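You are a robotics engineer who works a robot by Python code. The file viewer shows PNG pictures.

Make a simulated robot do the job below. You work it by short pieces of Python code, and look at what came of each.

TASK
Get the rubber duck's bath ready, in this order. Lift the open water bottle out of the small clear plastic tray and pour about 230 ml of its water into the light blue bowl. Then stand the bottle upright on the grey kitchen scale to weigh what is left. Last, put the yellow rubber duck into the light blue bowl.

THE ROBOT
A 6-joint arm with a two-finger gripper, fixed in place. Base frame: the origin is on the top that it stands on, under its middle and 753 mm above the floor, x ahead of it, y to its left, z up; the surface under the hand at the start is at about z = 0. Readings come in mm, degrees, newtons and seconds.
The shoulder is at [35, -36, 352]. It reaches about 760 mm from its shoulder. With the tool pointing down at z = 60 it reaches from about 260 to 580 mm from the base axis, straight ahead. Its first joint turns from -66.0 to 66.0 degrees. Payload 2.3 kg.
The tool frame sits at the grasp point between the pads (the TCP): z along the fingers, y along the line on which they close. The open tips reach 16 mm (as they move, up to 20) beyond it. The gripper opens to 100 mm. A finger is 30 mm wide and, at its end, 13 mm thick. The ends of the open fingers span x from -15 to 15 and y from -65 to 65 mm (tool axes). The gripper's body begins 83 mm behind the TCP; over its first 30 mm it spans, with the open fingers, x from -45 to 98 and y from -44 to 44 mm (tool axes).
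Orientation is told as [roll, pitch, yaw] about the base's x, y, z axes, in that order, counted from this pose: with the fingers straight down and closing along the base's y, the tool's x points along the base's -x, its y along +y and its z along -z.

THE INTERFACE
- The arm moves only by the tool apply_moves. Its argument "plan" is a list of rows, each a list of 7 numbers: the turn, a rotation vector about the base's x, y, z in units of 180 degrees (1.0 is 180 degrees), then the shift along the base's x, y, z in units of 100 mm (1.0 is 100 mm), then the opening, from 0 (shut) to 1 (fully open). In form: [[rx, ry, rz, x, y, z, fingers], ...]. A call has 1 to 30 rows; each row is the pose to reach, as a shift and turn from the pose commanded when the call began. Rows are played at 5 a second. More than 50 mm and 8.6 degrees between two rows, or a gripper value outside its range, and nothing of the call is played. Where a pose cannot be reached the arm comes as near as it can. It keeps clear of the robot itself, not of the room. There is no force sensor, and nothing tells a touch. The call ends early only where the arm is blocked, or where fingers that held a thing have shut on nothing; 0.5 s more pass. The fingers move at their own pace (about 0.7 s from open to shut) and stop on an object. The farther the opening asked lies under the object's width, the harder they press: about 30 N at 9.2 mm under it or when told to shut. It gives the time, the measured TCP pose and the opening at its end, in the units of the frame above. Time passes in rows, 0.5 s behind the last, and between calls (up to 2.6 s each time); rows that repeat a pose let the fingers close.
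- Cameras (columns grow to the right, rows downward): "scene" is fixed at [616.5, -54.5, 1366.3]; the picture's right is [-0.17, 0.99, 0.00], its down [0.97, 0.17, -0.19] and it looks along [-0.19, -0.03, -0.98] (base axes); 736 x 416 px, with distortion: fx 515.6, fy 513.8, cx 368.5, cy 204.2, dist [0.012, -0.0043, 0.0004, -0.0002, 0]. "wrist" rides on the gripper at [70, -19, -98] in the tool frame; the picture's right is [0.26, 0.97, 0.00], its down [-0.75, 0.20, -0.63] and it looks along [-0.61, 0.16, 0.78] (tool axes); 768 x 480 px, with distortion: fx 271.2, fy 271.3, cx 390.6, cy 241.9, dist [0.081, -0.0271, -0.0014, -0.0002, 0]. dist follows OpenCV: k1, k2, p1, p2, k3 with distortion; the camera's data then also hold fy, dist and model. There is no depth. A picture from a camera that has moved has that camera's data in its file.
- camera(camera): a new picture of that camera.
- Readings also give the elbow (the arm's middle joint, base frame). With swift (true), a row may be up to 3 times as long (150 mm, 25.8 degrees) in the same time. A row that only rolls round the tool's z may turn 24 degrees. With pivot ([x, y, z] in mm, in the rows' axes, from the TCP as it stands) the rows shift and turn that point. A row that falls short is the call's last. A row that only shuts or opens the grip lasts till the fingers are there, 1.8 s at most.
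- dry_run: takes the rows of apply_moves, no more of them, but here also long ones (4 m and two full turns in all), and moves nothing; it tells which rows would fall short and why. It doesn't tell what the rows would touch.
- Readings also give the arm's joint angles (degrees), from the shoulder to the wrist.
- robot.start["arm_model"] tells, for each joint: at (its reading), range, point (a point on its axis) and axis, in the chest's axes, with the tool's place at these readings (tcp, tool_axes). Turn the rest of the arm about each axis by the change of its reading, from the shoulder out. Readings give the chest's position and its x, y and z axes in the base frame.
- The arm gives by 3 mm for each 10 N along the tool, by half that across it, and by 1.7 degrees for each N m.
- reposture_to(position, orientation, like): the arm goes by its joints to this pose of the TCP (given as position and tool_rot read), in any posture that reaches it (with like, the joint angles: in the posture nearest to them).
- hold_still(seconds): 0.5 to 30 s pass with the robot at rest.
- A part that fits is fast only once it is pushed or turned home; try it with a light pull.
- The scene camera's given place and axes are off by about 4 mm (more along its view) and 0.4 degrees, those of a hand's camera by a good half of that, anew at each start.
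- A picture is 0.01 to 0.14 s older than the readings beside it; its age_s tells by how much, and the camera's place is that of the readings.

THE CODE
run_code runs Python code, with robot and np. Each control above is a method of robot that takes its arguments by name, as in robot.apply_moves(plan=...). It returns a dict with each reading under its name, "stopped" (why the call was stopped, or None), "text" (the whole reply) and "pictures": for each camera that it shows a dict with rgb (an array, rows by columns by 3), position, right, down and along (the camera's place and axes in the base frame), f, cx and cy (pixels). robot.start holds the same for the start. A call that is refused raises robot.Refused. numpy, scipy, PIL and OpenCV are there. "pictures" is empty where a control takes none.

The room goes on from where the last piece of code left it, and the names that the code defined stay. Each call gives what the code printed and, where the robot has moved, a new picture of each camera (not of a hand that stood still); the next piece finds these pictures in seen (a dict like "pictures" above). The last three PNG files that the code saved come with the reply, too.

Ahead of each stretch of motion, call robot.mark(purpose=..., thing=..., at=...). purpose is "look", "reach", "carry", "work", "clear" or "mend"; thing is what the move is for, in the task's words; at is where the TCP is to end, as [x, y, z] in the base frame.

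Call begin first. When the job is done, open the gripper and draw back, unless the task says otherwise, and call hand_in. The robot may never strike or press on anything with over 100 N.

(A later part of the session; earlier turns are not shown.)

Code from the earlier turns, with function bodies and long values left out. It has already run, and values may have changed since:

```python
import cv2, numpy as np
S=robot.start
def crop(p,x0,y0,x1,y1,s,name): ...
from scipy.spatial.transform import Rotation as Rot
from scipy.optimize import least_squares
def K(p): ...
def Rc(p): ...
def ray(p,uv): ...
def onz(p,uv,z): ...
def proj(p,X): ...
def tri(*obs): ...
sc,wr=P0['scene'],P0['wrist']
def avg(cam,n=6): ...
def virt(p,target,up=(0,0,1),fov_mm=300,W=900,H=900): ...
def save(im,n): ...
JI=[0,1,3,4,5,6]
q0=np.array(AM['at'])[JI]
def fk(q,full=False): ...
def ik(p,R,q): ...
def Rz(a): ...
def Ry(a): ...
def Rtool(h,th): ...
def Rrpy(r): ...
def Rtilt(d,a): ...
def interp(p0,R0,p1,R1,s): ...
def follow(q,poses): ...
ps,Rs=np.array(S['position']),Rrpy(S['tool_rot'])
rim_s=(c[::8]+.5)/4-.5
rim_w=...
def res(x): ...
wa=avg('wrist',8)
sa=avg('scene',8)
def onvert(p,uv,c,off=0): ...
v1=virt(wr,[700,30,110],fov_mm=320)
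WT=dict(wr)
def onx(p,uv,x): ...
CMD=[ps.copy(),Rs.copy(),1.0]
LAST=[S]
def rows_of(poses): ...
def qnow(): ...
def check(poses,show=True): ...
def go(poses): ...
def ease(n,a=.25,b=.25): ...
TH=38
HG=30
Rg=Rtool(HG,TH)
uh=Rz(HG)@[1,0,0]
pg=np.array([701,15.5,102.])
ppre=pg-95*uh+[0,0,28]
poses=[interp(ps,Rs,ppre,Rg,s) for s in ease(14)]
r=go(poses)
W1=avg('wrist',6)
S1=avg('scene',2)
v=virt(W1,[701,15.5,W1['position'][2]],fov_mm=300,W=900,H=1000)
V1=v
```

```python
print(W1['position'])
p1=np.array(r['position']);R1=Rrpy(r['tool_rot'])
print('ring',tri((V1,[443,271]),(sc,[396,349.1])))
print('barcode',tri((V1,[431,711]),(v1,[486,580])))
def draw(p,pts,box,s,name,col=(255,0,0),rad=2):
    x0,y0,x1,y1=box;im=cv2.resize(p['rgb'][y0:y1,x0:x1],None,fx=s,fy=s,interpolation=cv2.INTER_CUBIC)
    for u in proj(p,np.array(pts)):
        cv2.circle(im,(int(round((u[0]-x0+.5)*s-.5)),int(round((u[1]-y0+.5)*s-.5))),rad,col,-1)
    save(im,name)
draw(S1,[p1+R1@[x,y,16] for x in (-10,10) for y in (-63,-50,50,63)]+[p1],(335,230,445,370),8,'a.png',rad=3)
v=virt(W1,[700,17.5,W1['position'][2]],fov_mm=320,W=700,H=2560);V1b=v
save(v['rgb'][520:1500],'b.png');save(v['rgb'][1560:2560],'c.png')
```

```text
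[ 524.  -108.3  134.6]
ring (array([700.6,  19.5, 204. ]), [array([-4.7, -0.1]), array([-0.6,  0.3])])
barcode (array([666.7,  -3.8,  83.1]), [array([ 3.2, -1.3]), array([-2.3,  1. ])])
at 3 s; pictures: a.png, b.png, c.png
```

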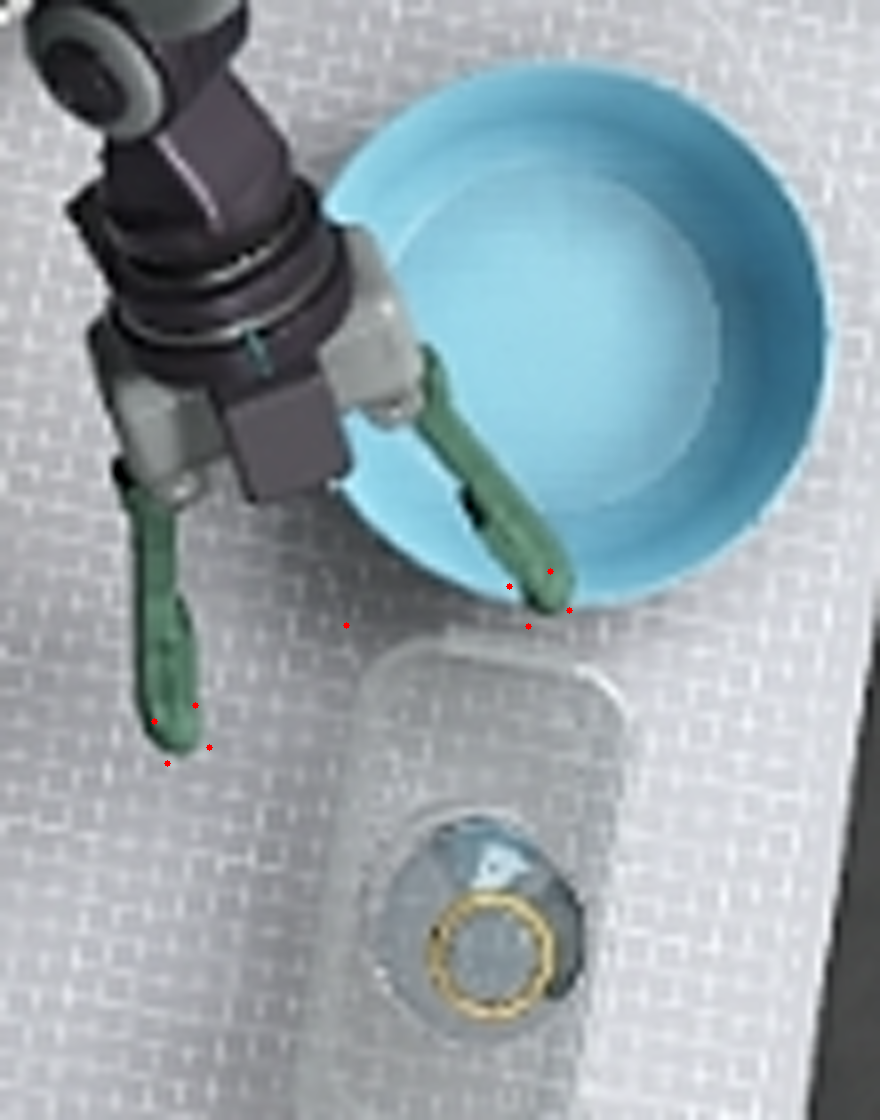

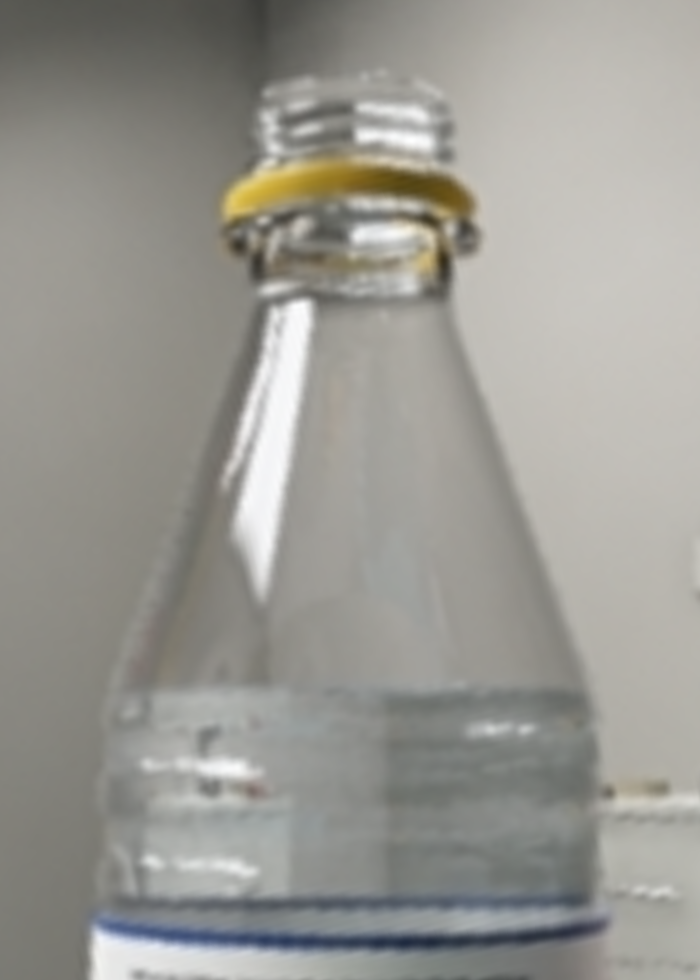

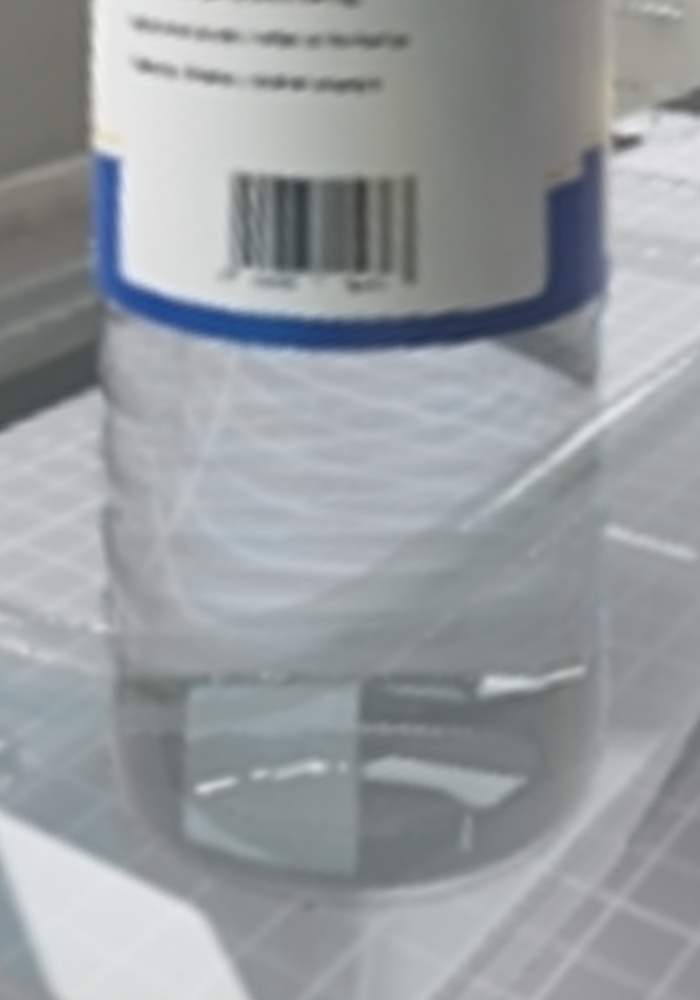

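```python
im=W1['rgb'].astype(int);m=((im[...,2]-im[...,0])>35).astype(np.uint8)
c=max(cv2.findContours(m,cv2.RETR_EXTERNAL,cv2.CHAIN_APPROX_NONE)[0],key=len)[:,0]
rim1=c[(c[:,1]>45)&(c[:,0]<760)][::12]+np.array([-.3,.4])
def res(x):
    return np.r_[(np.linalg.norm(onz(sc,rim_s,x[2])[:,:2]-x[:2]-x[4:6],axis=1)-x[3])/3,np.linalg.norm(onz(wr,rim_w,x[2])[:,:2]-x[:2],axis=1)-x[3],np.linalg.norm(onz(W1,rim1,x[2])[:,:2]-x[:2],axis=1)-x[3],x[4:6]/3]
f=least_squares(res,[520,20,70,85,0,0]);print('bowl',f.x,np.abs(f.fun).max())
pg=np.array([700.5,17.7,101.])
poses=[interp(ppre,Rg,pg,Rg,s) for s in ease(6,.3,.5)]
check(poses)
print([pg+Rg@[x,y,z] for x in (-45,98) for y in (-44,44) for z in (-83,-113)])
```

```text
bowl [519.3  13.2  62.4  83.9  -0.8   6.9] 3.1219796775503994
[625.  -28.2 127.8] 7.7 0.0 [  13.2   67.    78.2  102.6   33.6 -135.1    0. ]
[643.7 -16.8 121.1] 22.8 0.0 [  11.5   70.4   71.4   99.    31.9 -129.1    0. ]
[666.4  -3.  113.1] 27.8 0.0 [   9.5   75.1   61.6   92.3   30.1 -119.6    0. ]
[685.4   8.5 106.4] 23.1 0.0 [   8.    79.8   51.7   84.1   29.2 -108.9    0. ]
[696.7  15.4 102.3] 13.9 0.0 [   7.1   83.3   44.3   77.5   29.2 -100.7    0. ]
[700.5  17.7 101. ] 4.6 0.0 [  6.8  84.6  41.4  74.9  29.3 -97.5   0. ]
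n 6 max 27.8 0.0 dq [ 2.   4.7 10.   8.2  1.8 10.7]
every row is in reach
[array([689.9, -39.3, 187.6]), array([669.4, -51.1, 206. ]), array([645.9,  37. , 187.6]), array([625.4,  25.1, 206. ]), array([613.6, -83.3,  74.9]), array([593.1, -95.1,  93.3]), array([569.6,  -7.1,  74.9]), array([549.1, -18.9,  93.3])]
at 3 s; pictures: scene, wrist
```

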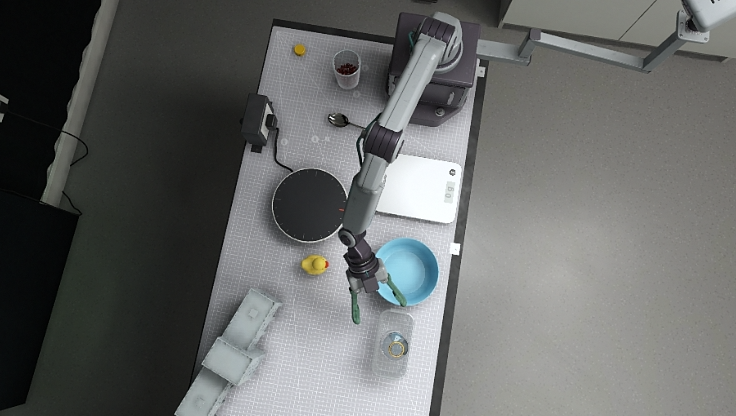

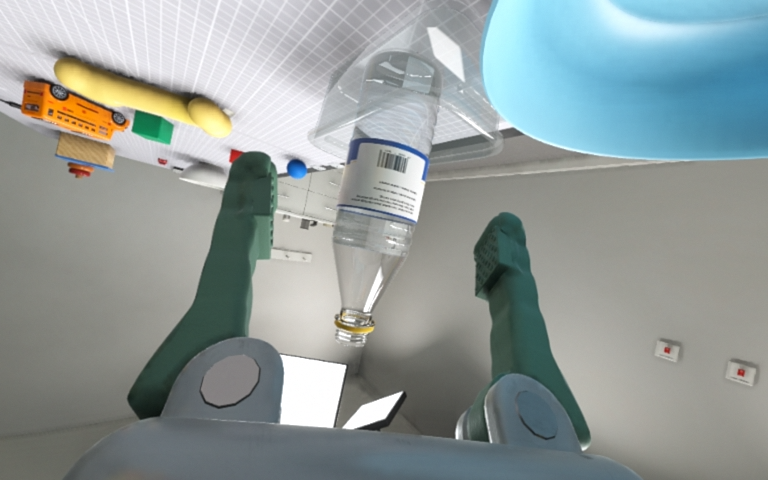

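```python
robot.mark(purpose='reach',thing='open water bottle',at=pg.tolist())
r=go(poses);p2=np.array(r['position']);R2=Rrpy(r['tool_rot'])
W2=avg('wrist',6);S2=avg('scene',2)
V2=virt(W2,[700.5,17.7,W2['position'][2]],fov_mm=280,W=900,H=1120);save(V2,'a.png');print(W2['position'])
draw(S2,[p2+R2@[x,y,16] for x in (-10,10) for y in (-63,-50,50,63)]+[p2],(345,290,445,390),8,'b.png',rad=3)
```

```text
clock: 4.7
position: [700.3, 16.9, 103.3]
tool_rot: [-0.2, -51.7, 30.4]
grip_width: 99.8
joint angles: [6.8, 84.0, 0.0, 42.3, 75.0, 29.3, -98.0]
elbow: [346.1, -41.9, 357.5]
joints allow a turn about the tool's z of: [270.0, -70.0]
chest position: [-1.0, 0.5, 351.8]
chest axes: [[1.0, 0.0, 0.0], [0.0, 1.0, 0.0], [0.0, 0.0, 1.0]]
stopped None err [-0.2 -0.8  2.3] [-0.26, 0.2, 0.24]
[605.7 -60.  108. ]
at 5 s; pictures: scene, wrist, a.png, b.png
```

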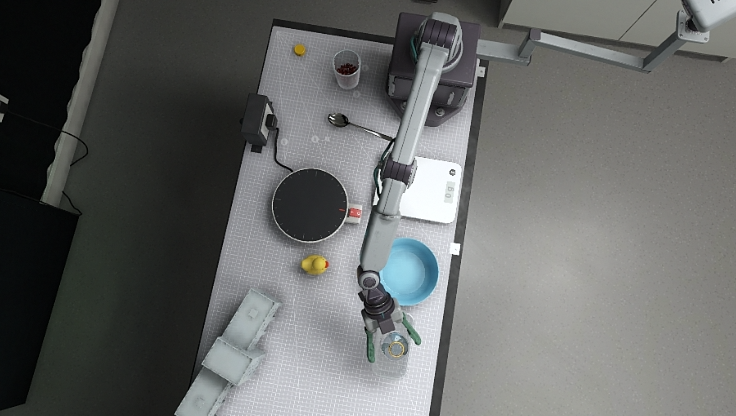

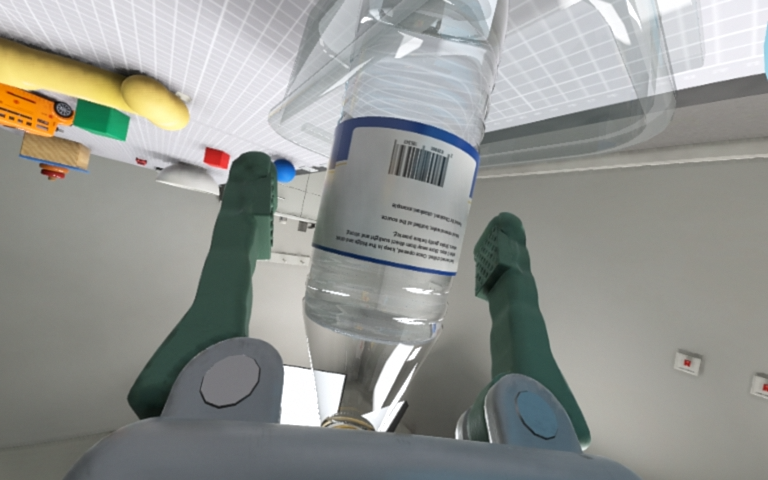

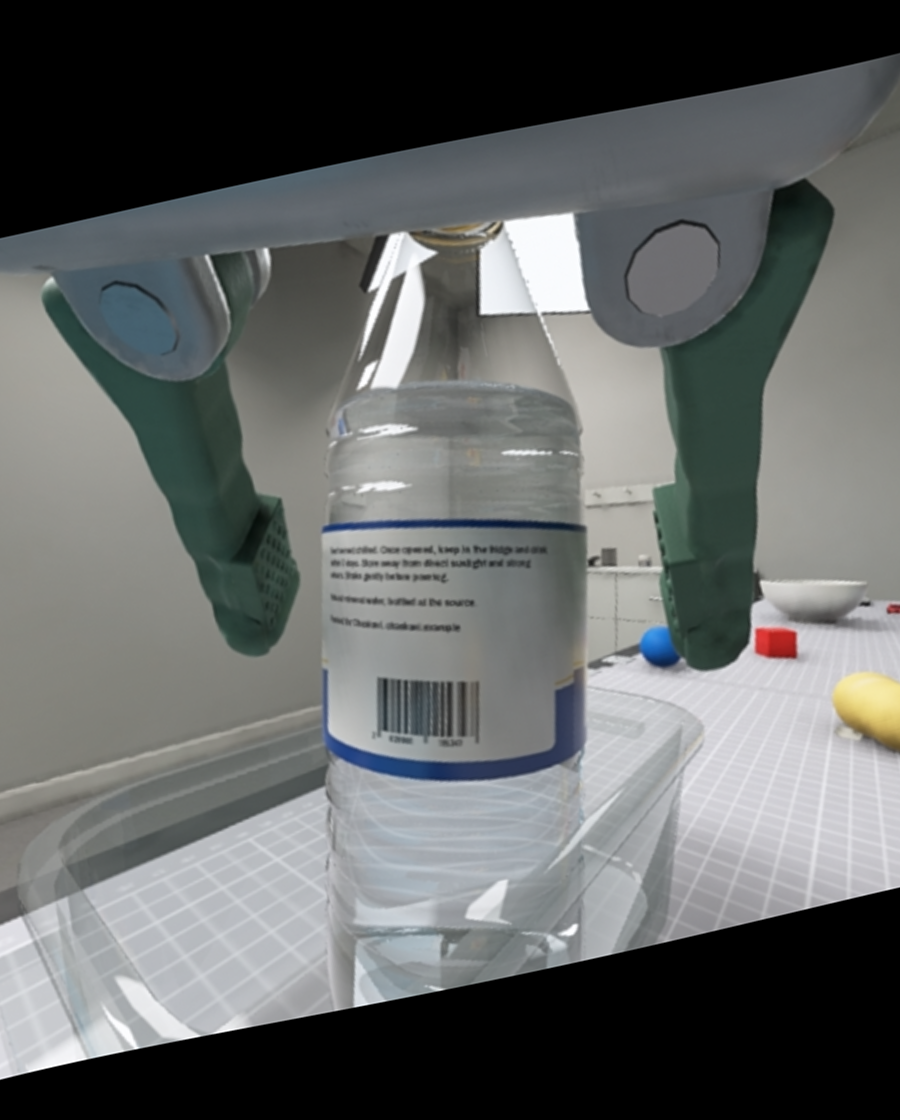

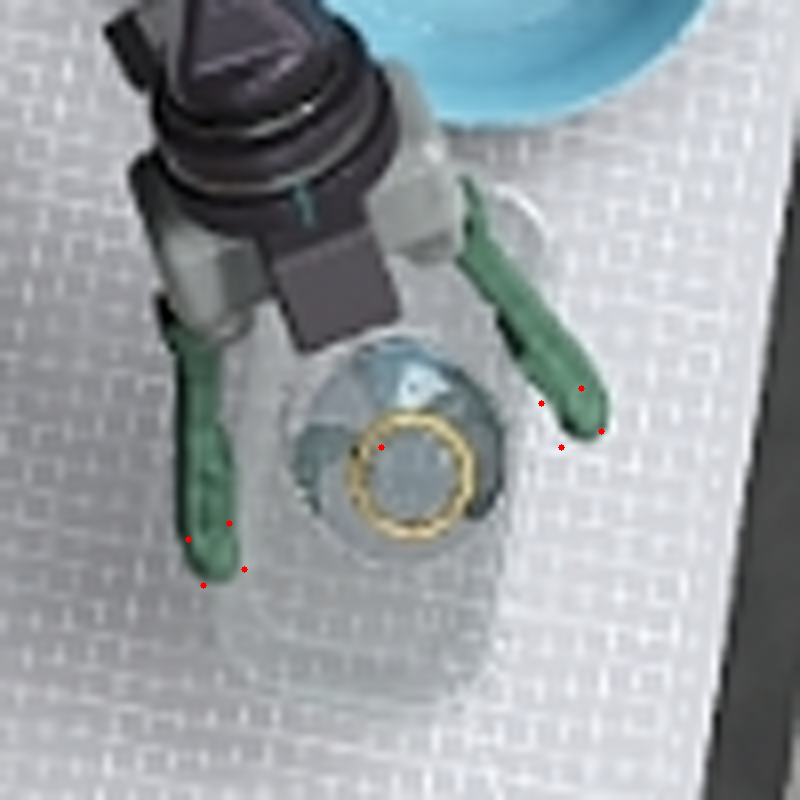

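```python
pg=pg+2*uh
robot.mark(purpose='reach',thing='open water bottle',at=pg.tolist())
r=go([(pg,Rg,0.78),(pg,Rg,0.555)]);p3=np.array(r['position']);R3=Rrpy(r['tool_rot'])
W3=avg('wrist',6);S3=avg('scene',2)
V3=virt(W3,[702.5,18.5,W3['position'][2]],fov_mm=220,W=800,H=1100);save(V3,'a.png');print(W3['position'],V3['f'])
```

```text
clock: 5.6
position: [703.0, 19.3, 101.9]
tool_rot: [0.0, -51.8, 30.4]
grip_width: 61.6
joint angles: [6.7, 84.9, 0.0, 40.4, 73.3, 29.5, -95.9]
elbow: [346.0, -42.5, 352.6]
joints allow a turn about the tool's z of: [270.0, -70.0]
chest position: [-1.0, 0.5, 351.8]
chest axes: [[1.0, 0.0, 0.0], [0.0, 1.0, 0.0], [0.0, 0.0, 1.0]]
stopped None err [0.8 0.6 0.9] [-0.1, 0.17, 0.4]
[608.  -58.2 107.5] 608.5462184583846
at 6 s; pictures: scene, wrist, a.png
```

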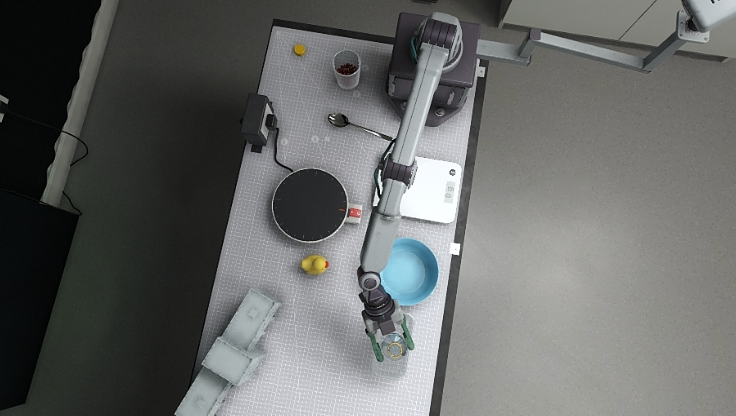

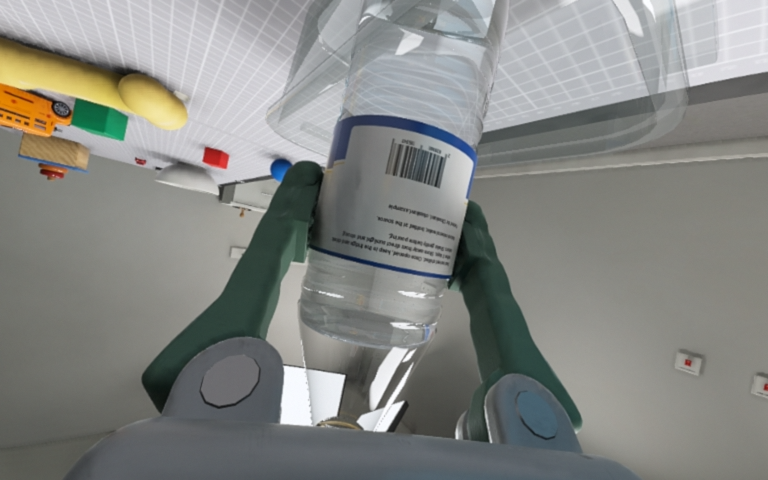

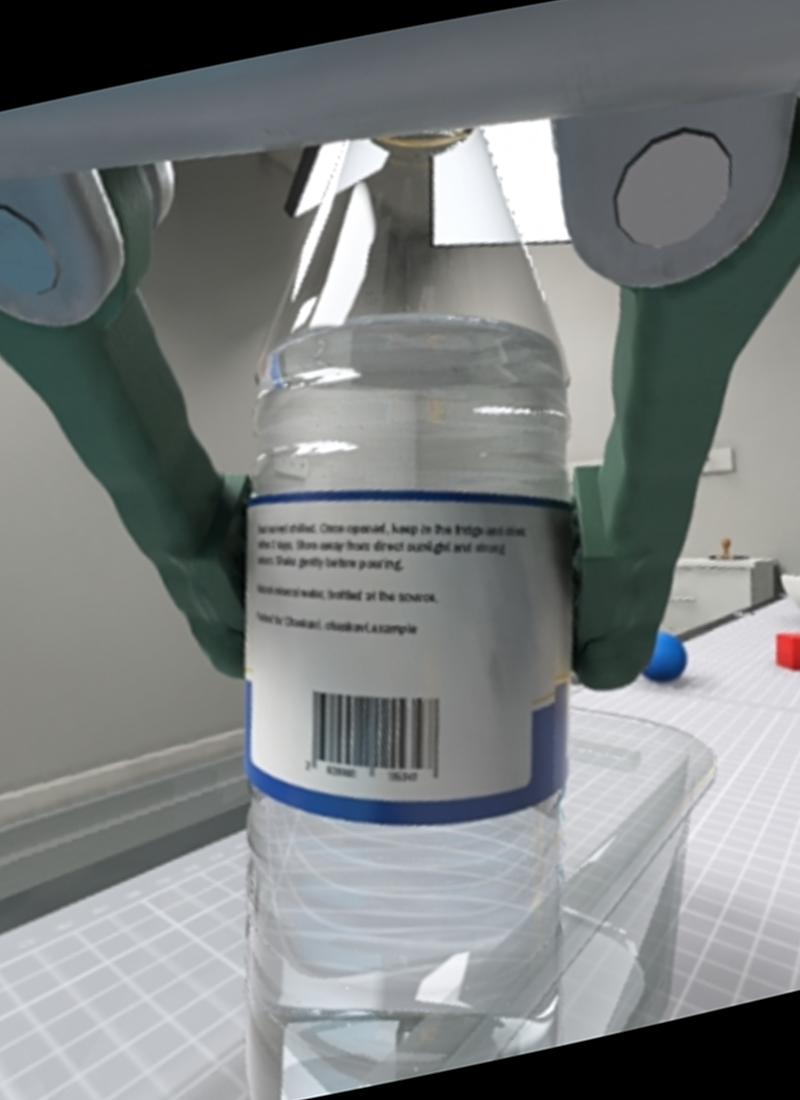

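```python
PZ=np.array([4,7,12,20,137,142.7,148.4,167,191.5,195,217.]);PR=np.array([22,26.5,29.3,30.5,30.5,29.7,27.8,20.1,11.7,10.8,10.8])
zz=np.arange(4.25,217,.5)
def vol(t,c,PR=PR):
    # water under plane z*cos t - x*sin t <= c  (x toward the pour side)
    rr=np.interp(zz,PZ,PR);t=np.radians(max(t,.01))
    x0=np.clip((zz*np.cos(t)-c)/np.sin(t)/rr,-1,1)
    return (rr**2*(np.arccos(x0)-x0*np.sqrt(1-x0**2))).sum()*.5/1000
def cap(t,head=0): return vol(t,217*np.cos(np.radians(t))-10.8*np.sin(np.radians(t))+head)
V0=vol(0,142);print('V0',V0,'full',cap(0))
for t in (45,50,55,60,65,70,72,74,76,78,80,82,84,85,86,87,88,89,90,92):print(t,round(cap(t)),round(cap(t,2)),round(V0-cap(t)))
BC=np.array([520,15.,61.5]);BR=84
ZG=102.
def pourpose(t,h,d,lip):
    u=Rz(d)@[1,0,0];Re=Rtilt(d,t)
    return np.array(lip)-Re@(np.array([0,0,217-ZG])+12*u),Re@Rtool(h,TH)
# point clouds in the tool frame
ang=np.linspace(0,2*np.pi,24,endpoint=False)
OZ=[3,12,64,115,138,148,167,191,199,200,206,207,217];OR=[24,31.3,32.5,32.5,31.3,28.3,20.6,12.4,12.4,16,16,13,13]
botp=np.array([[np.interp(z,OZ,OR)*np.cos(a),np.interp(z,OZ,OR)*np.sin(a),z-ZG] for z in np.arange(3,218,4) for a in ang])@Rtool(0,TH)
hand=np.array([[x,y,z] for x in np.linspace(-45,98,10) for y in np.linspace(-48,48,7) for z in (-80,-100,-120)]+[[x,s*54,z] for x in (-15,0,15) for s in (-1,1) for z in np.linspace(-80,20,8)]+[[50*np.cos(a),50*np.sin(a),z] for a in ang for z in range(-250,-110,20)])
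def clear(P):
    out=[]
    for c in (botp,hand):
        X=c@P[1].T+P[0];rr=np.linalg.norm(X[:,:2]-BC[:2],axis=1)
        out+=[np.hypot(rr-BR,np.maximum(X[:,2]-BC[2],0)).min(),X[:,2].min()]
    return np.array(out)
for h,d in ((35,-35),(40,-35),(40,-30),(30,-45)):
  u=Rz(d)@[1,0,0];print(h,d)
  for t,zl,back in ((55,165,40),(65,140,35),(70,125,35),(75,112,32),(80,102,30),(85,97,30),(90,95,30)):
    lip=BC-back*u;lip[2]=zl;P=pourpose(t,h,d,lip)
    print(t,P[0],clear(P),ik(*P,[10,70,90,70,70,-70])[0])
```

```text
V0 396.47443033460274 full 476.3991603584653
45 472 473 -76
50 472 473 -75
55 470 472 -74
60 468 470 -72
65 460 465 -63
70 443 450 -46
72 432 441 -36
74 419 429 -22
76 401 414 -5
78 377 392 20
80 343 362 53
82 303 323 94
84 259 280 138
85 236 257 160
86 213 234 183
87 191 212 206
88 168 189 228
89 146 166 250
90 124 144 272
92 84 102 312
35 -35
55 [404.4  95.9 108.9] [39.5 31.8 19.8 51.6] [  11.5   62.   110.1   82.8   55.6 -100.4]
65 [401.8  97.8 102.3] [31.4 36.3 21.8 44.1] [ 12.5  66.8 103.7  76.3  61.5 -88.7]
70 [399.4  99.4  96.9] [26.  37.3 23.1 38.9] [ 12.8  69.6 100.5  74.1  64.7 -83.9]
75 [400.3  98.8  93.8] [20.  40.9 21.9 36.4] [ 13.3  72.4  96.5  71.8  68.2 -78.4]
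80 [400.9  98.4  93.8] [16.6 48.  17.  35.4] [ 13.7  74.7  92.9  69.9  72.  -73.1]
85 [400.7  98.5  98.9] [18.  60.2 14.  39.8] [ 14.   76.1  90.3  68.7  75.7 -68.1]
90 [401.2  98.2 107. ] [21.7 74.6 13.8 47.7] [ 14.3  77.1  88.1  67.8  79.6 -63.2]
40 -35
55 [404.4  95.9 108.9] [39.3 31.7 19.4 50.9] [  12.6   64.4  107.5   80.6   59.6 -102.7]
65 [401.8  97.8 102.3] [31.3 36.2 19.4 43.3] [ 13.4  69.3 101.2  75.4  65.6 -91.9]
70 [399.4  99.4  96.9] [25.9 37.2 19.5 38.1] [ 13.6  72.2  98.   73.7  68.7 -87.3]
75 [400.3  98.8  93.8] [19.9 40.8 17.9 35.6] [ 14.   75.   94.1  71.8  72.2 -82. ]
80 [400.9  98.4  93.8] [16.5 47.8 11.5 36. ] [ 14.4  77.3  90.6  70.4  75.8 -76.9]
85 [400.7  98.5  98.9] [17.9 60.1 11.1 40.5] [ 14.6  78.7  88.3  69.6  79.4 -72.1]
90 [401.2  98.2 107. ] [21.6 74.5 11.4 48.4] [ 14.8  79.6  86.4  69.   83.  -67.3]
40 -30
55 [397.8  85.5 108.9] [39.5 31.8 19.8 51.6] [ 13.   62.6 107.2  74.9  57.1 -97.8]
65 [395.   87.1 102.3] [31.4 36.3 21.8 44.1] [ 13.7  67.4 100.5  69.1  63.4 -86.4]
70 [392.5  88.6  96.9] [26.  37.3 23.1 38.9] [ 13.9  70.3  97.1  67.1  66.7 -81.6]
75 [393.4  88.1  93.8] [20.  40.9 21.9 36.4] [ 14.3  73.2  92.9  65.1  70.5 -76.2]
80 [394.1  87.7  93.8] [16.6 48.  17.  35.4] [ 14.6  75.6  89.1  63.6  74.4 -70.9]
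85 [393.9  87.8  98.9] [18.  60.2 14.  39.8] [ 14.8  77.   86.5  62.6  78.3 -66. ]
90 [394.4  87.5 107. ] [21.7 74.6 13.8 47.7] [ 15.   78.1  84.1  61.9  82.3 -61.1]
30 -45
55 [420.2 114.8 108.9] [39.3 31.7 19.4 50.9] [   9.1   63.6  112.6   96.6   58.1 -107.7]
65 [418.  117.  102.3] [31.3 36.2 19.4 43.3] [ 10.4  68.4 106.9  90.4  63.4 -96.9]
70 [415.9 119.1  96.9] [25.9 37.2 19.5 38.1] [ 10.9  71.2 104.   88.3  66.3 -92.3]
75 [416.6 118.4  93.8] [19.9 40.8 17.9 35.6] [ 11.5  73.9 100.4  85.9  69.4 -87. ]
80 [417.2 117.8  93.8] [16.5 47.8 11.5 36. ] [ 12.1  76.1  97.3  84.   72.6 -81.9]
85 [417.  118.   98.9] [17.9 60.1 11.1 40.5] [ 12.5  77.4  95.3  82.6  75.9 -77.1]
90 [417.5 117.5 107. ] [21.6 74.5 11.4 48.4] [ 12.8  78.2  93.6  81.6  79.3 -72.3]
at 6 s; pictures: none, as the robot has not moved
```

```python
from scipy.interpolate import PchipInterpolator as PC
HP,DP=36,-33;up=Rz(DP)@[1,0,0]
ZL=PC([50,55,65,70,76,82,88,95],[182,170,146,134,120,110,105,102]);BK=PC([50,55,70,95],[22,20,17,17])
def PP(t):
    lip=BC-float(BK(t))*up;lip[2]=ZL(t);return pourpose(t,HP,DP,lip)
for t in (50,55,65,70,76,82,88,92):print(t,PP(t)[0],clear(PP(t)))
pe=PP(55)[0]
def sm(x): x=np.clip(x,0,1);return x*x*(3-2*x)
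N=27;poses=[]
for i in range(1,N+1):
    s=sm((i-6)/19);z=pg[2]+92*sm(i/9)+(pe[2]-pg[2]-92)*sm((i-16)/11)
    p=pg+(pe-pg)*s;p[2]=z
    t=55*sm((i-9)/18);h=HG+(HP-HG)*sm((i-6)/8)
    poses.append((p,Rtilt(DP,t)@Rtool(h,TH)))
check(poses);print(np.array([clear(P) for P in poses]))
```

```text
50 [421.2  79.2 117.3] [32.2 35.4  8.8 61.3]
55 [418.4  80.9 113.9] [31.9 36.8  4.9 56.8]
65 [413.7  84.  108.3] [28.4 42.3 10.4 50.3]
70 [411.7  85.4 105.9] [25.6 46.3 12.5 48.1]
76 [409.7  86.6 103.8] [21.5 52.4 14.3 46.1]
82 [408.8  87.2 105.9] [20.5 62.9 17.  47. ]
88 [409.   87.1 113. ] [24.2 78.8 21.2 53.6]
92 [409.7  86.6 119. ] [27.5 86.2 24.4 59.7]
[702.2  18.7 104.2] 3.2 0.0 [  6.7  84.5  40.7  73.6  29.4 -96.    0. ]
[702.2  18.7 112.6] 8.5 0.0 [  6.7  83.   42.2  73.4  29.4 -95.8   0. ]
[702.2  18.7 124.9] 12.2 0.0 [  6.7  80.8  44.   72.9  29.5 -95.3   0. ]
[702.2  18.7 139.4] 14.5 0.0 [  6.7  78.4  45.8  72.   29.7 -94.2   0. ]
[702.2  18.7 154.6] 15.3 0.0 [  6.7  76.1  47.4  70.6  30.  -92.6   0. ]
[702.2  18.7 169.1] 14.5 0.0 [  6.7  74.   48.5  69.   30.3 -90.7   0. ]
[700.   19.2 181.4] 12.5 0.3 [  6.8  71.8  50.4  68.6  30.6 -90.4   0. ]
[693.5  20.6 189.8] 10.8 0.7 [  6.9  69.3  54.   70.3  30.9 -92.9   0. ]
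[683.2  22.9 193. ] 10.9 1.0 [  7.   66.8  58.9  74.   31.  -97.9   0. ]
[669.8  25.8 193. ] 13.8 1.2 [   7.2   64.5   64.3   78.    31.5 -103.3    0. ]
[653.6  29.4 193. ] 16.6 1.8 [   7.4   62.    69.5   80.5   32.6 -106.8    0. ]
[635.2  33.4 193. ] 18.8 2.4 [   7.7   59.6   74.7   82.    34.  -108.7    0. ]
[615.1  37.8 193. ] 20.6 2.9 [   8.    57.2   79.9   82.7   35.6 -109.3    0. ]
[593.7  42.5 193. ] 21.9 3.4 [   8.3   54.8   85.    83.    37.1 -109.     0. ]
[571.5  47.4 193. ] 22.7 3.9 [   8.6   52.6   89.8   82.9   38.6 -107.8    0. ]
[549.1  52.3 193. ] 22.9 4.2 [   9.    50.6   94.2   82.1   40.4 -105.9    0. ]
[527.   57.1 191.2] 22.7 4.5 [   9.4   49.2   98.1   81.4   42.3 -104.     0. ]
[505.6  61.8 186.1] 22.5 4.6 [   9.8   48.7  101.5   80.8   44.3 -102.5    0. ]
[485.5  66.2 178.6] 22.0 4.6 [  10.3   49.   104.3   80.4   46.3 -101.3    0. ]
[467.1  70.3 169.2] 21.0 4.5 [  10.8   50.   106.5   80.1   48.1 -100.5    0. ]
[450.9  73.8 158.8] 19.6 4.2 [ 11.3  51.5 108.   79.8  49.9 -99.8   0. ]
[437.4  76.8 148.1] 17.5 3.9 [ 11.7  53.5 108.8  79.4  51.5 -99.    0. ]
[427.2  79.  137.6] 14.8 3.4 [ 12.1  55.8 108.8  78.8  53.  -98.1   0. ]
[420.7  80.4 128.3] 11.5 2.9 [ 12.5  58.  108.1  78.   54.3 -97.    0. ]
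[418.4  80.9 120.8] 7.9 2.2 [ 12.7  59.9 106.7  77.1  55.4 -95.4   0. ]
[418.4  80.9 115.7] 5.1 1.4 [ 12.9  61.4 105.3  76.3  56.2 -94.    0. ]
[418.4  80.9 113.9] 1.8 0.5 [ 12.9  61.9 104.8  76.   56.4 -93.6   0. ]
n 27 max 22.9 4.6 dq [0.5 2.5 5.3 4.  2.  5.3]
every row is in reach
[[ 65.9   5.2  15.1  76.2]
 [ 66.1  13.6  23.4  84.6]
 [ 66.4  25.9  35.5  96.9]
 [ 66.7  40.4  50.  111.4]
 [ 67.2  55.6  65.3 126.7]
 [ 69.8  70.1  79.8 141.2]
 [ 71.6  82.4  92.1 153.4]
 [ 69.9  90.8 100.5 161.9]
 [ 63.5  94.  103.5 165. ]
 [ 52.8  93.8 103.9 165.1]
 [ 40.9  93.3 104.7 165.2]
 [ 33.9  92.6 104.8 165.2]
 [ 31.6  91.8 103.8 162.7]
 [ 29.9  91.3 100.9 159.8]
 [ 32.9  91.2  95.1 156.6]
 [ 36.8  91.5  95.6 153.4]
 [ 34.9  90.7 100.2 148.4]
 [ 27.8  87.3 102.6 140.3]
 [ 21.9  82.   89.  130.1]
 [ 26.5  75.5  68.1 118.4]
 [ 36.7  68.2  48.2 106.1]
 [ 42.2  60.8  32.4  93.8]
 [ 43.5  53.7  24.   82.3]
 [ 41.6  47.4  18.1  72.2]
 [ 37.4  41.9  11.6  64.1]
 [ 33.4  38.2   6.4  58.7]
 [ 31.9  36.8   4.9  56.8]]
at 6 s; pictures: scene, wrist
```

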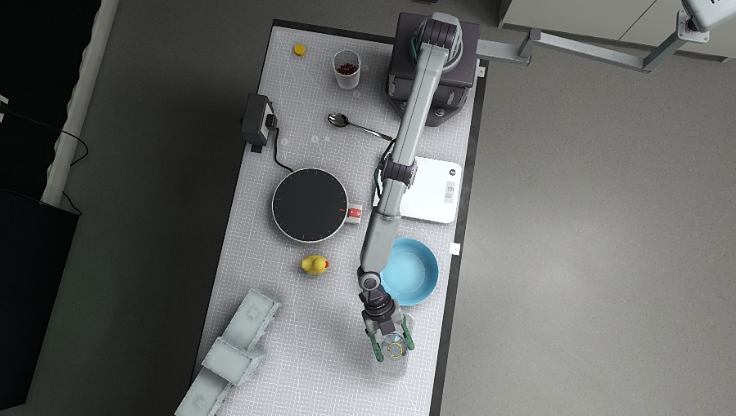

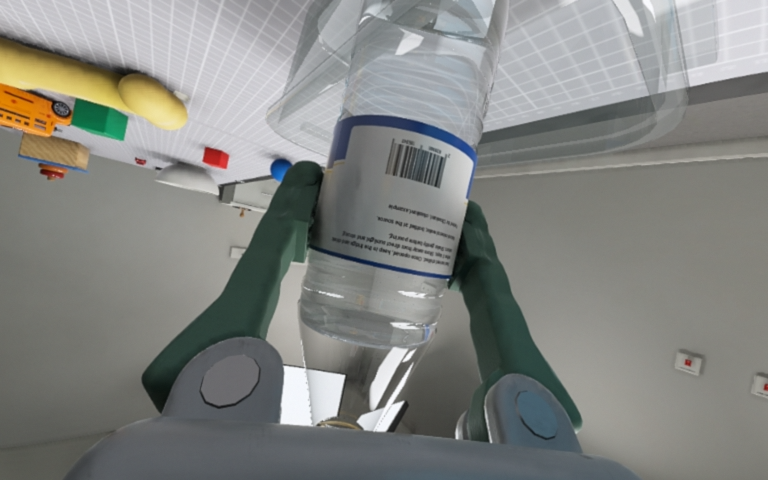

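```python
ZL=PC([50,55,65,70,76,82,88,95],[203,187,158,144,127,114,106,102])
for t in (50,55,65,70,76,82,88,92):print(t,PP(t)[0],clear(PP(t)))
pe=PP(55)[0];poses=[]
for i in range(1,N+1):
    s=sm((i-6)/20);z=pg[2]+92*sm(i/9)+(pe[2]-pg[2]-92)*sm((i-16)/11)
    p=pg+(pe-pg)*s;p[2]=z
    t=55*sm((i-9)/18);h=HG+(HP-HG)*sm((i-6)/8)
    poses.append((p,Rtilt(DP,t)@Rtool(h,TH)))
cl=np.array([clear(P) for P in poses]);print(cl.min(0));assert cl[:,[0,2]].min()>12
robot.mark(purpose='carry',thing='open water bottle',at=pe.tolist())
r=go(poses);p4=np.array(r['position']);R4=Rrpy(r['tool_rot'])
W4=avg('wrist',4);S4=avg('scene',2)
V4=virt(W4,np.r_[p4[:2],W4['position'][2]],fov_mm=240,W=1200,H=960);save(V4,'a.png')
draw(S4,[p4+R4@Rtool(0,TH).T@[12*np.cos(a),12*np.sin(a),217-ZG] for a in ang[::2]],(340,180,470,320),7,'b.png')
```

```text
50 [421.2  79.2 138.3] [48.3 56.4 26.9 82.3]
55 [418.4  80.9 130.9] [45.8 53.8 20.8 73.8]
65 [413.7  84.  120.3] [39.1 54.3 17.1 62.3]
70 [411.7  85.4 115.9] [34.8 56.3 17.8 58.1]
76 [409.7  86.6 110.8] [28.1 59.4 17.7 53.1]
82 [408.8  87.2 109.9] [24.2 66.9 18.9 51. ]
88 [409.   87.1 114. ] [25.1 79.8 21.9 54.6]
92 [409.7  86.6 119.1] [27.7 86.4 24.6 59.8]
[23.7  5.2 15.1 73.8]
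clock: 11.5
position: [419.9, 80.2, 131.8]
tool_rot: [52.6, -15.6, 3.7]
grip_width: 61.6
joint angles: [13.0, 58.8, 0.0, 106.1, 74.6, 56.8, -91.4]
elbow: [310.5, -74.3, 482.7]
joints allow a turn about the tool's z of: [260.0, -80.0]
chest position: [-1.0, 0.5, 351.8]
chest axes: [[1.0, 0.0, 0.0], [0.0, 1.0, 0.0], [0.0, 0.0, 1.0]]
stopped None err [ 1.5 -0.7  0.9] [-0.02, 0.14, 0.03]
at 11 s; pictures: scene, wrist, a.png, b.png
```

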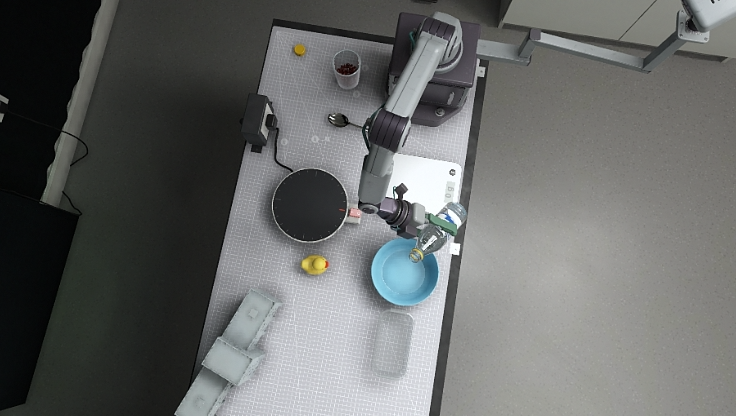

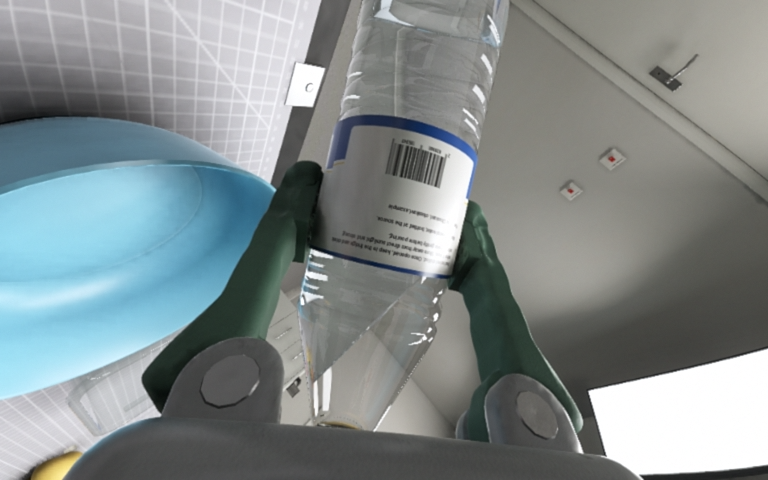

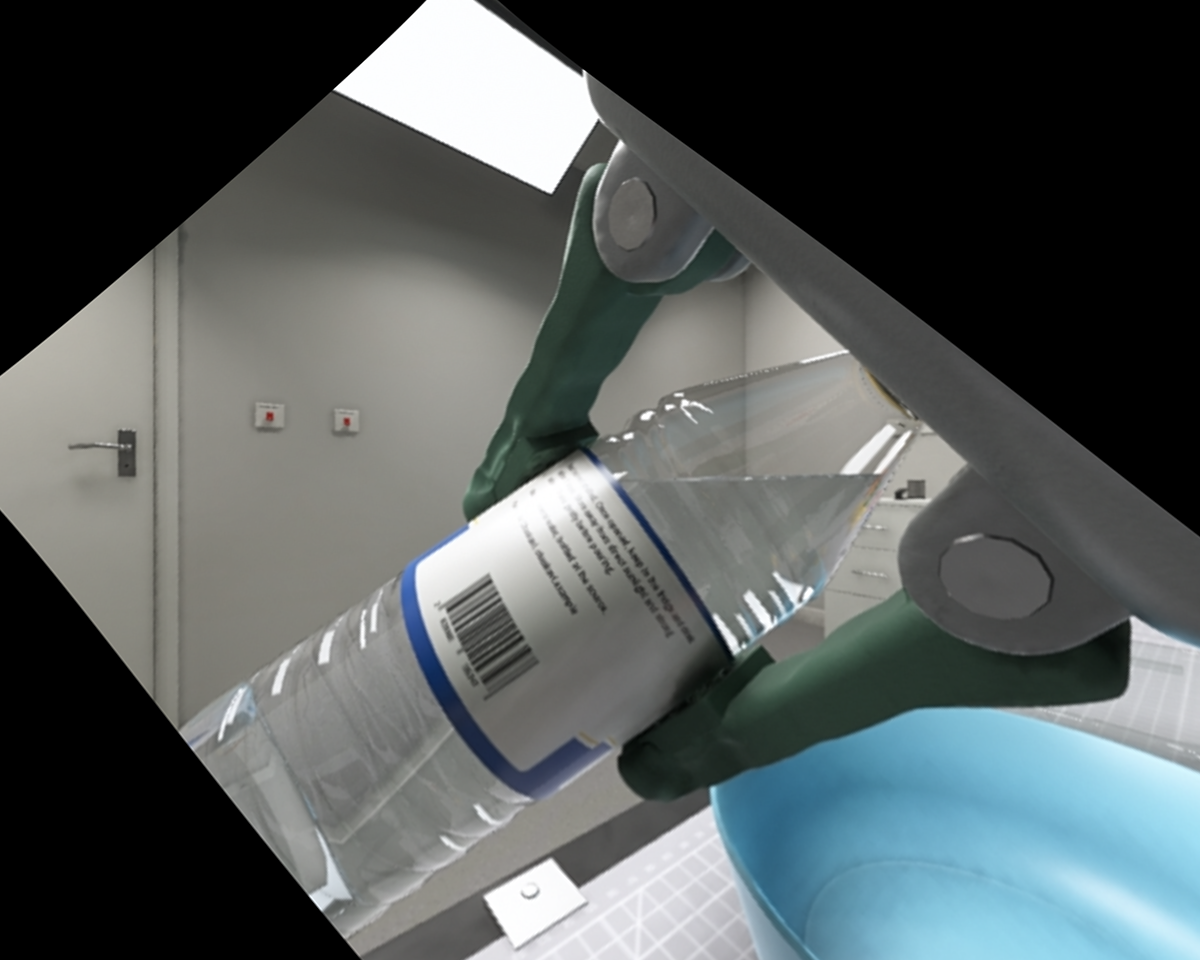

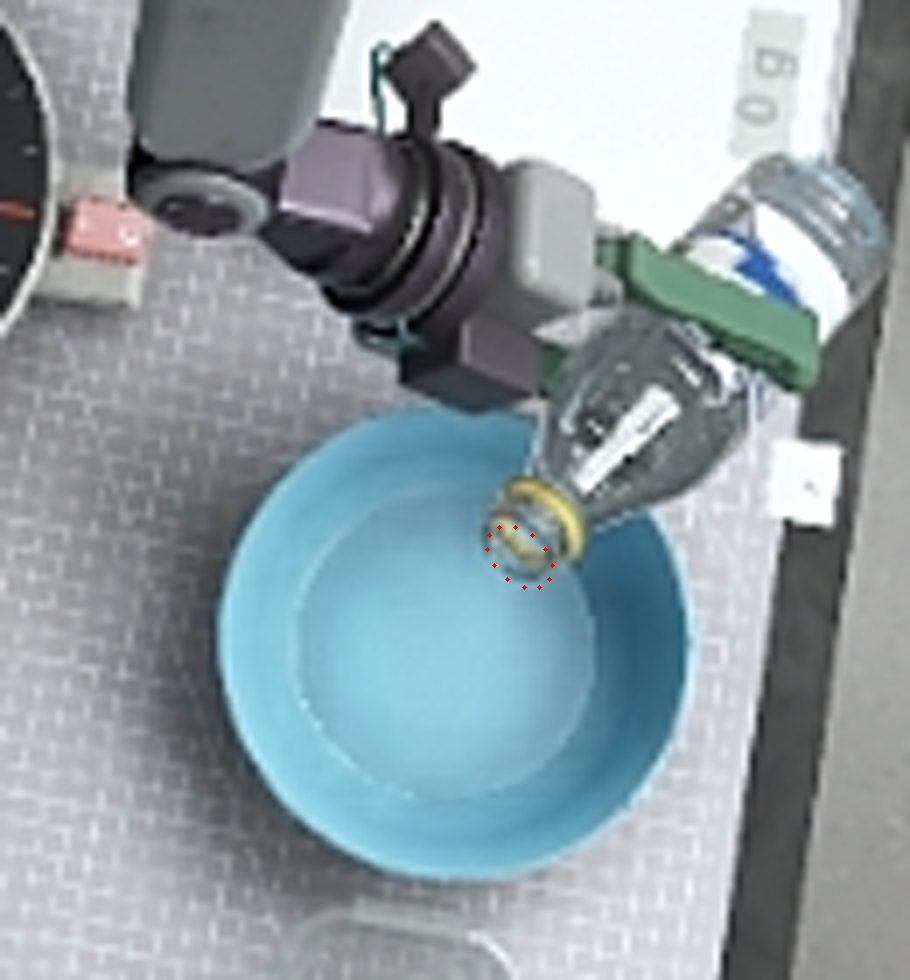

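```python
def hitcyl(o,d,prof):
    # first hit of a ray (bottle frame) with the surface of revolution
    t=np.arange(40,260,.05);X=o+d*t[:,None];ins=np.hypot(X[:,0],X[:,1])<prof(X[:,2])
    return X[np.argmax(ins)] if ins.any() else np.full(3,np.nan)
B2=np.array([702,17.5,0.])
gray=lambda p:cv2.cvtColor(p['rgb'],cv2.COLOR_RGB2GRAY)
def nrm(p):
    g=gray(p).astype(np.float32);b=cv2.GaussianBlur(g,(0,0),6);return np.clip(g/b*128,0,255).astype(np.uint8)
mask=np.zeros((480,768),np.uint8);cv2.fillPoly(mask,[np.array([[345,124],[400,122],[470,152],[450,275],[320,245]])],255)
pts=cv2.goodFeaturesToTrack(nrm(W2),120,.02,4,mask=mask)
X3=np.array([hitcyl(W2['position']-B2,ray(W2,u[0]),lambda z:32.25+0*z) for u in pts])
def botpose(W):
    n,st,er=cv2.calcOpticalFlowPyrLK(nrm(W2),nrm(W),pts,None,winSize=(15,15),maxLevel=2)
    ok=(st[:,0]==1)&np.isfinite(X3[:,0])
    R0=Rc(W).T@Rc(W2);t0=W['position']+R0@(B2-W2['position'])
    R0=Rot.from_matrix(R0).as_matrix()
    f=least_squares(lambda x:(proj(W,X3[ok]@(Rot.from_rotvec(x[:3]).as_matrix()@R0).T+t0+x[3:])-n[ok,0]).ravel(),np.zeros(6),loss='soft_l1',f_scale=.3)
    return Rot.from_rotvec(f.x[:3]).as_matrix()@R0,t0+f.x[3:],np.median(np.abs(f.fun))
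for W,p,R in ((W3,p3,R3),(W4,p4,R4)):
    Rb,tb,e=botpose(W);print('tilt',np.degrees(np.arccos(Rb[2,2])),'e',e,'axis in grasp frame',np.degrees(Rtool(0,TH)@R.T@Rb[:,2])[:2],'tcp in bottle',Rb.T@(p-tb),'mouth',tb+Rb@[0,0,217])
def level(W,V,uvs):
    Rb,tb,e=botpose(W);t=np.degrees(np.arccos(Rb[2,2]));out=[]
    for uv in uvs:
        X=hitcyl(Rb.T@(V['position']-tb),Rb.T@ray(V,uv),lambda z:np.interp(z,PZ,PR));c=(Rb@X)[2]
        print(uv,X,'c',round(c,1),'V',round(vol(t,c),1) if np.isfinite(c) else None,'head',round(c-217*np.cos(np.radians(t))+10.8*np.sin(np.radians(t)),1))
    print('tilt',round(t,2),'fit',round(e,2))
level(W4,V4,[(640,480),(700,479),(780,477),(850,475)])
level(W2,V2,[(455,381),(380,388),(540,391)])
```

```text
tilt 1.0072444661733129 e 0.3523410775202649 axis in grasp frame [-0.7 -0.9] tcp in bottle [  1.5   0.7 101. ] mouth [701.6  16.5 217.9]
tilt 55.851900562950874 e 0.28075993791853193 axis in grasp frame [ 0.9 -0.4] tcp in bottle [ -0.3   0.7 101.8] mouth [500.8  29.1 195.9]
(640, 480) [-29.6  -7.4 119.8] c 81.6 V 392.3 head -31.2
(700, 479) [-27.1 -13.9 129.1] c 81.8 V 393.0 head -31.0
(780, 477) [-21.7 -20.4 142.2] c 82.2 V 394.5 head -30.6
(850, 475) [ -9.2 -21.8 158.3] c 82.7 V 396.4 head -30.2
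tilt 55.85 fit 0.28
(455, 381) [-23.1 -18.7 142.3] c 142.3 V 397.9 head -74.7
(380, 388) [-29.4  -4.5 142.4] c 142.4 V 397.9 head -74.6
(540, 391) [ -8.  -28.7 142.2] c 142.2 V 396.5 head -74.8
tilt 0.0 fit 0.0
at 11 s; pictures: none, as the robot has not moved
```

```python
ts=np.r_[56.5,60,64,67.5,70,71.7,72.8,np.linspace(73.5,83.5,23)]
poses=[PP(t) for t in ts]
robot.mark(purpose='work',thing='pour water into the light blue bowl',at=poses[-1][0].tolist())
r=go(poses)
def look(r,tag=''):
    p=np.array(r['position']);W=r['pictures']['wrist'] if 'wrist' in r['pictures'] else robot.camera(camera='wrist')['pictures']['wrist']
    Sx=r['pictures']['scene'] if 'scene' in r['pictures'] else robot.camera(camera='scene')['pictures']['scene']
    V=virt(W,np.r_[p[:2],W['position'][2]],fov_mm=160,W=1300,H=800);save(V,'a.png');crop(Sx,340,180,480,320,6,'b.png');return W,V,Sx
W5,V5,S5=look(r)
```

```text
clock: 17.7
position: [409.4, 86.8, 110.4]
tool_rot: [69.4, 7.4, 2.5]
grip_width: 61.6
joint angles: [14.7, 74.1, 0.0, 88.1, 65.0, 76.5, -64.9]
elbow: [330.8, -87.1, 408.0]
joints allow a turn about the tool's z of: [230.0, -100.0]
chest position: [-1.0, 0.5, 351.8]
chest axes: [[1.0, 0.0, 0.0], [0.0, 1.0, 0.0], [0.0, 0.0, 1.0]]
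stopped None err [ 0.6 -0.4 -0.1] [0.09, -0.07, 0.06]
at 18 s; pictures: scene, wrist, a.png, b.png
```

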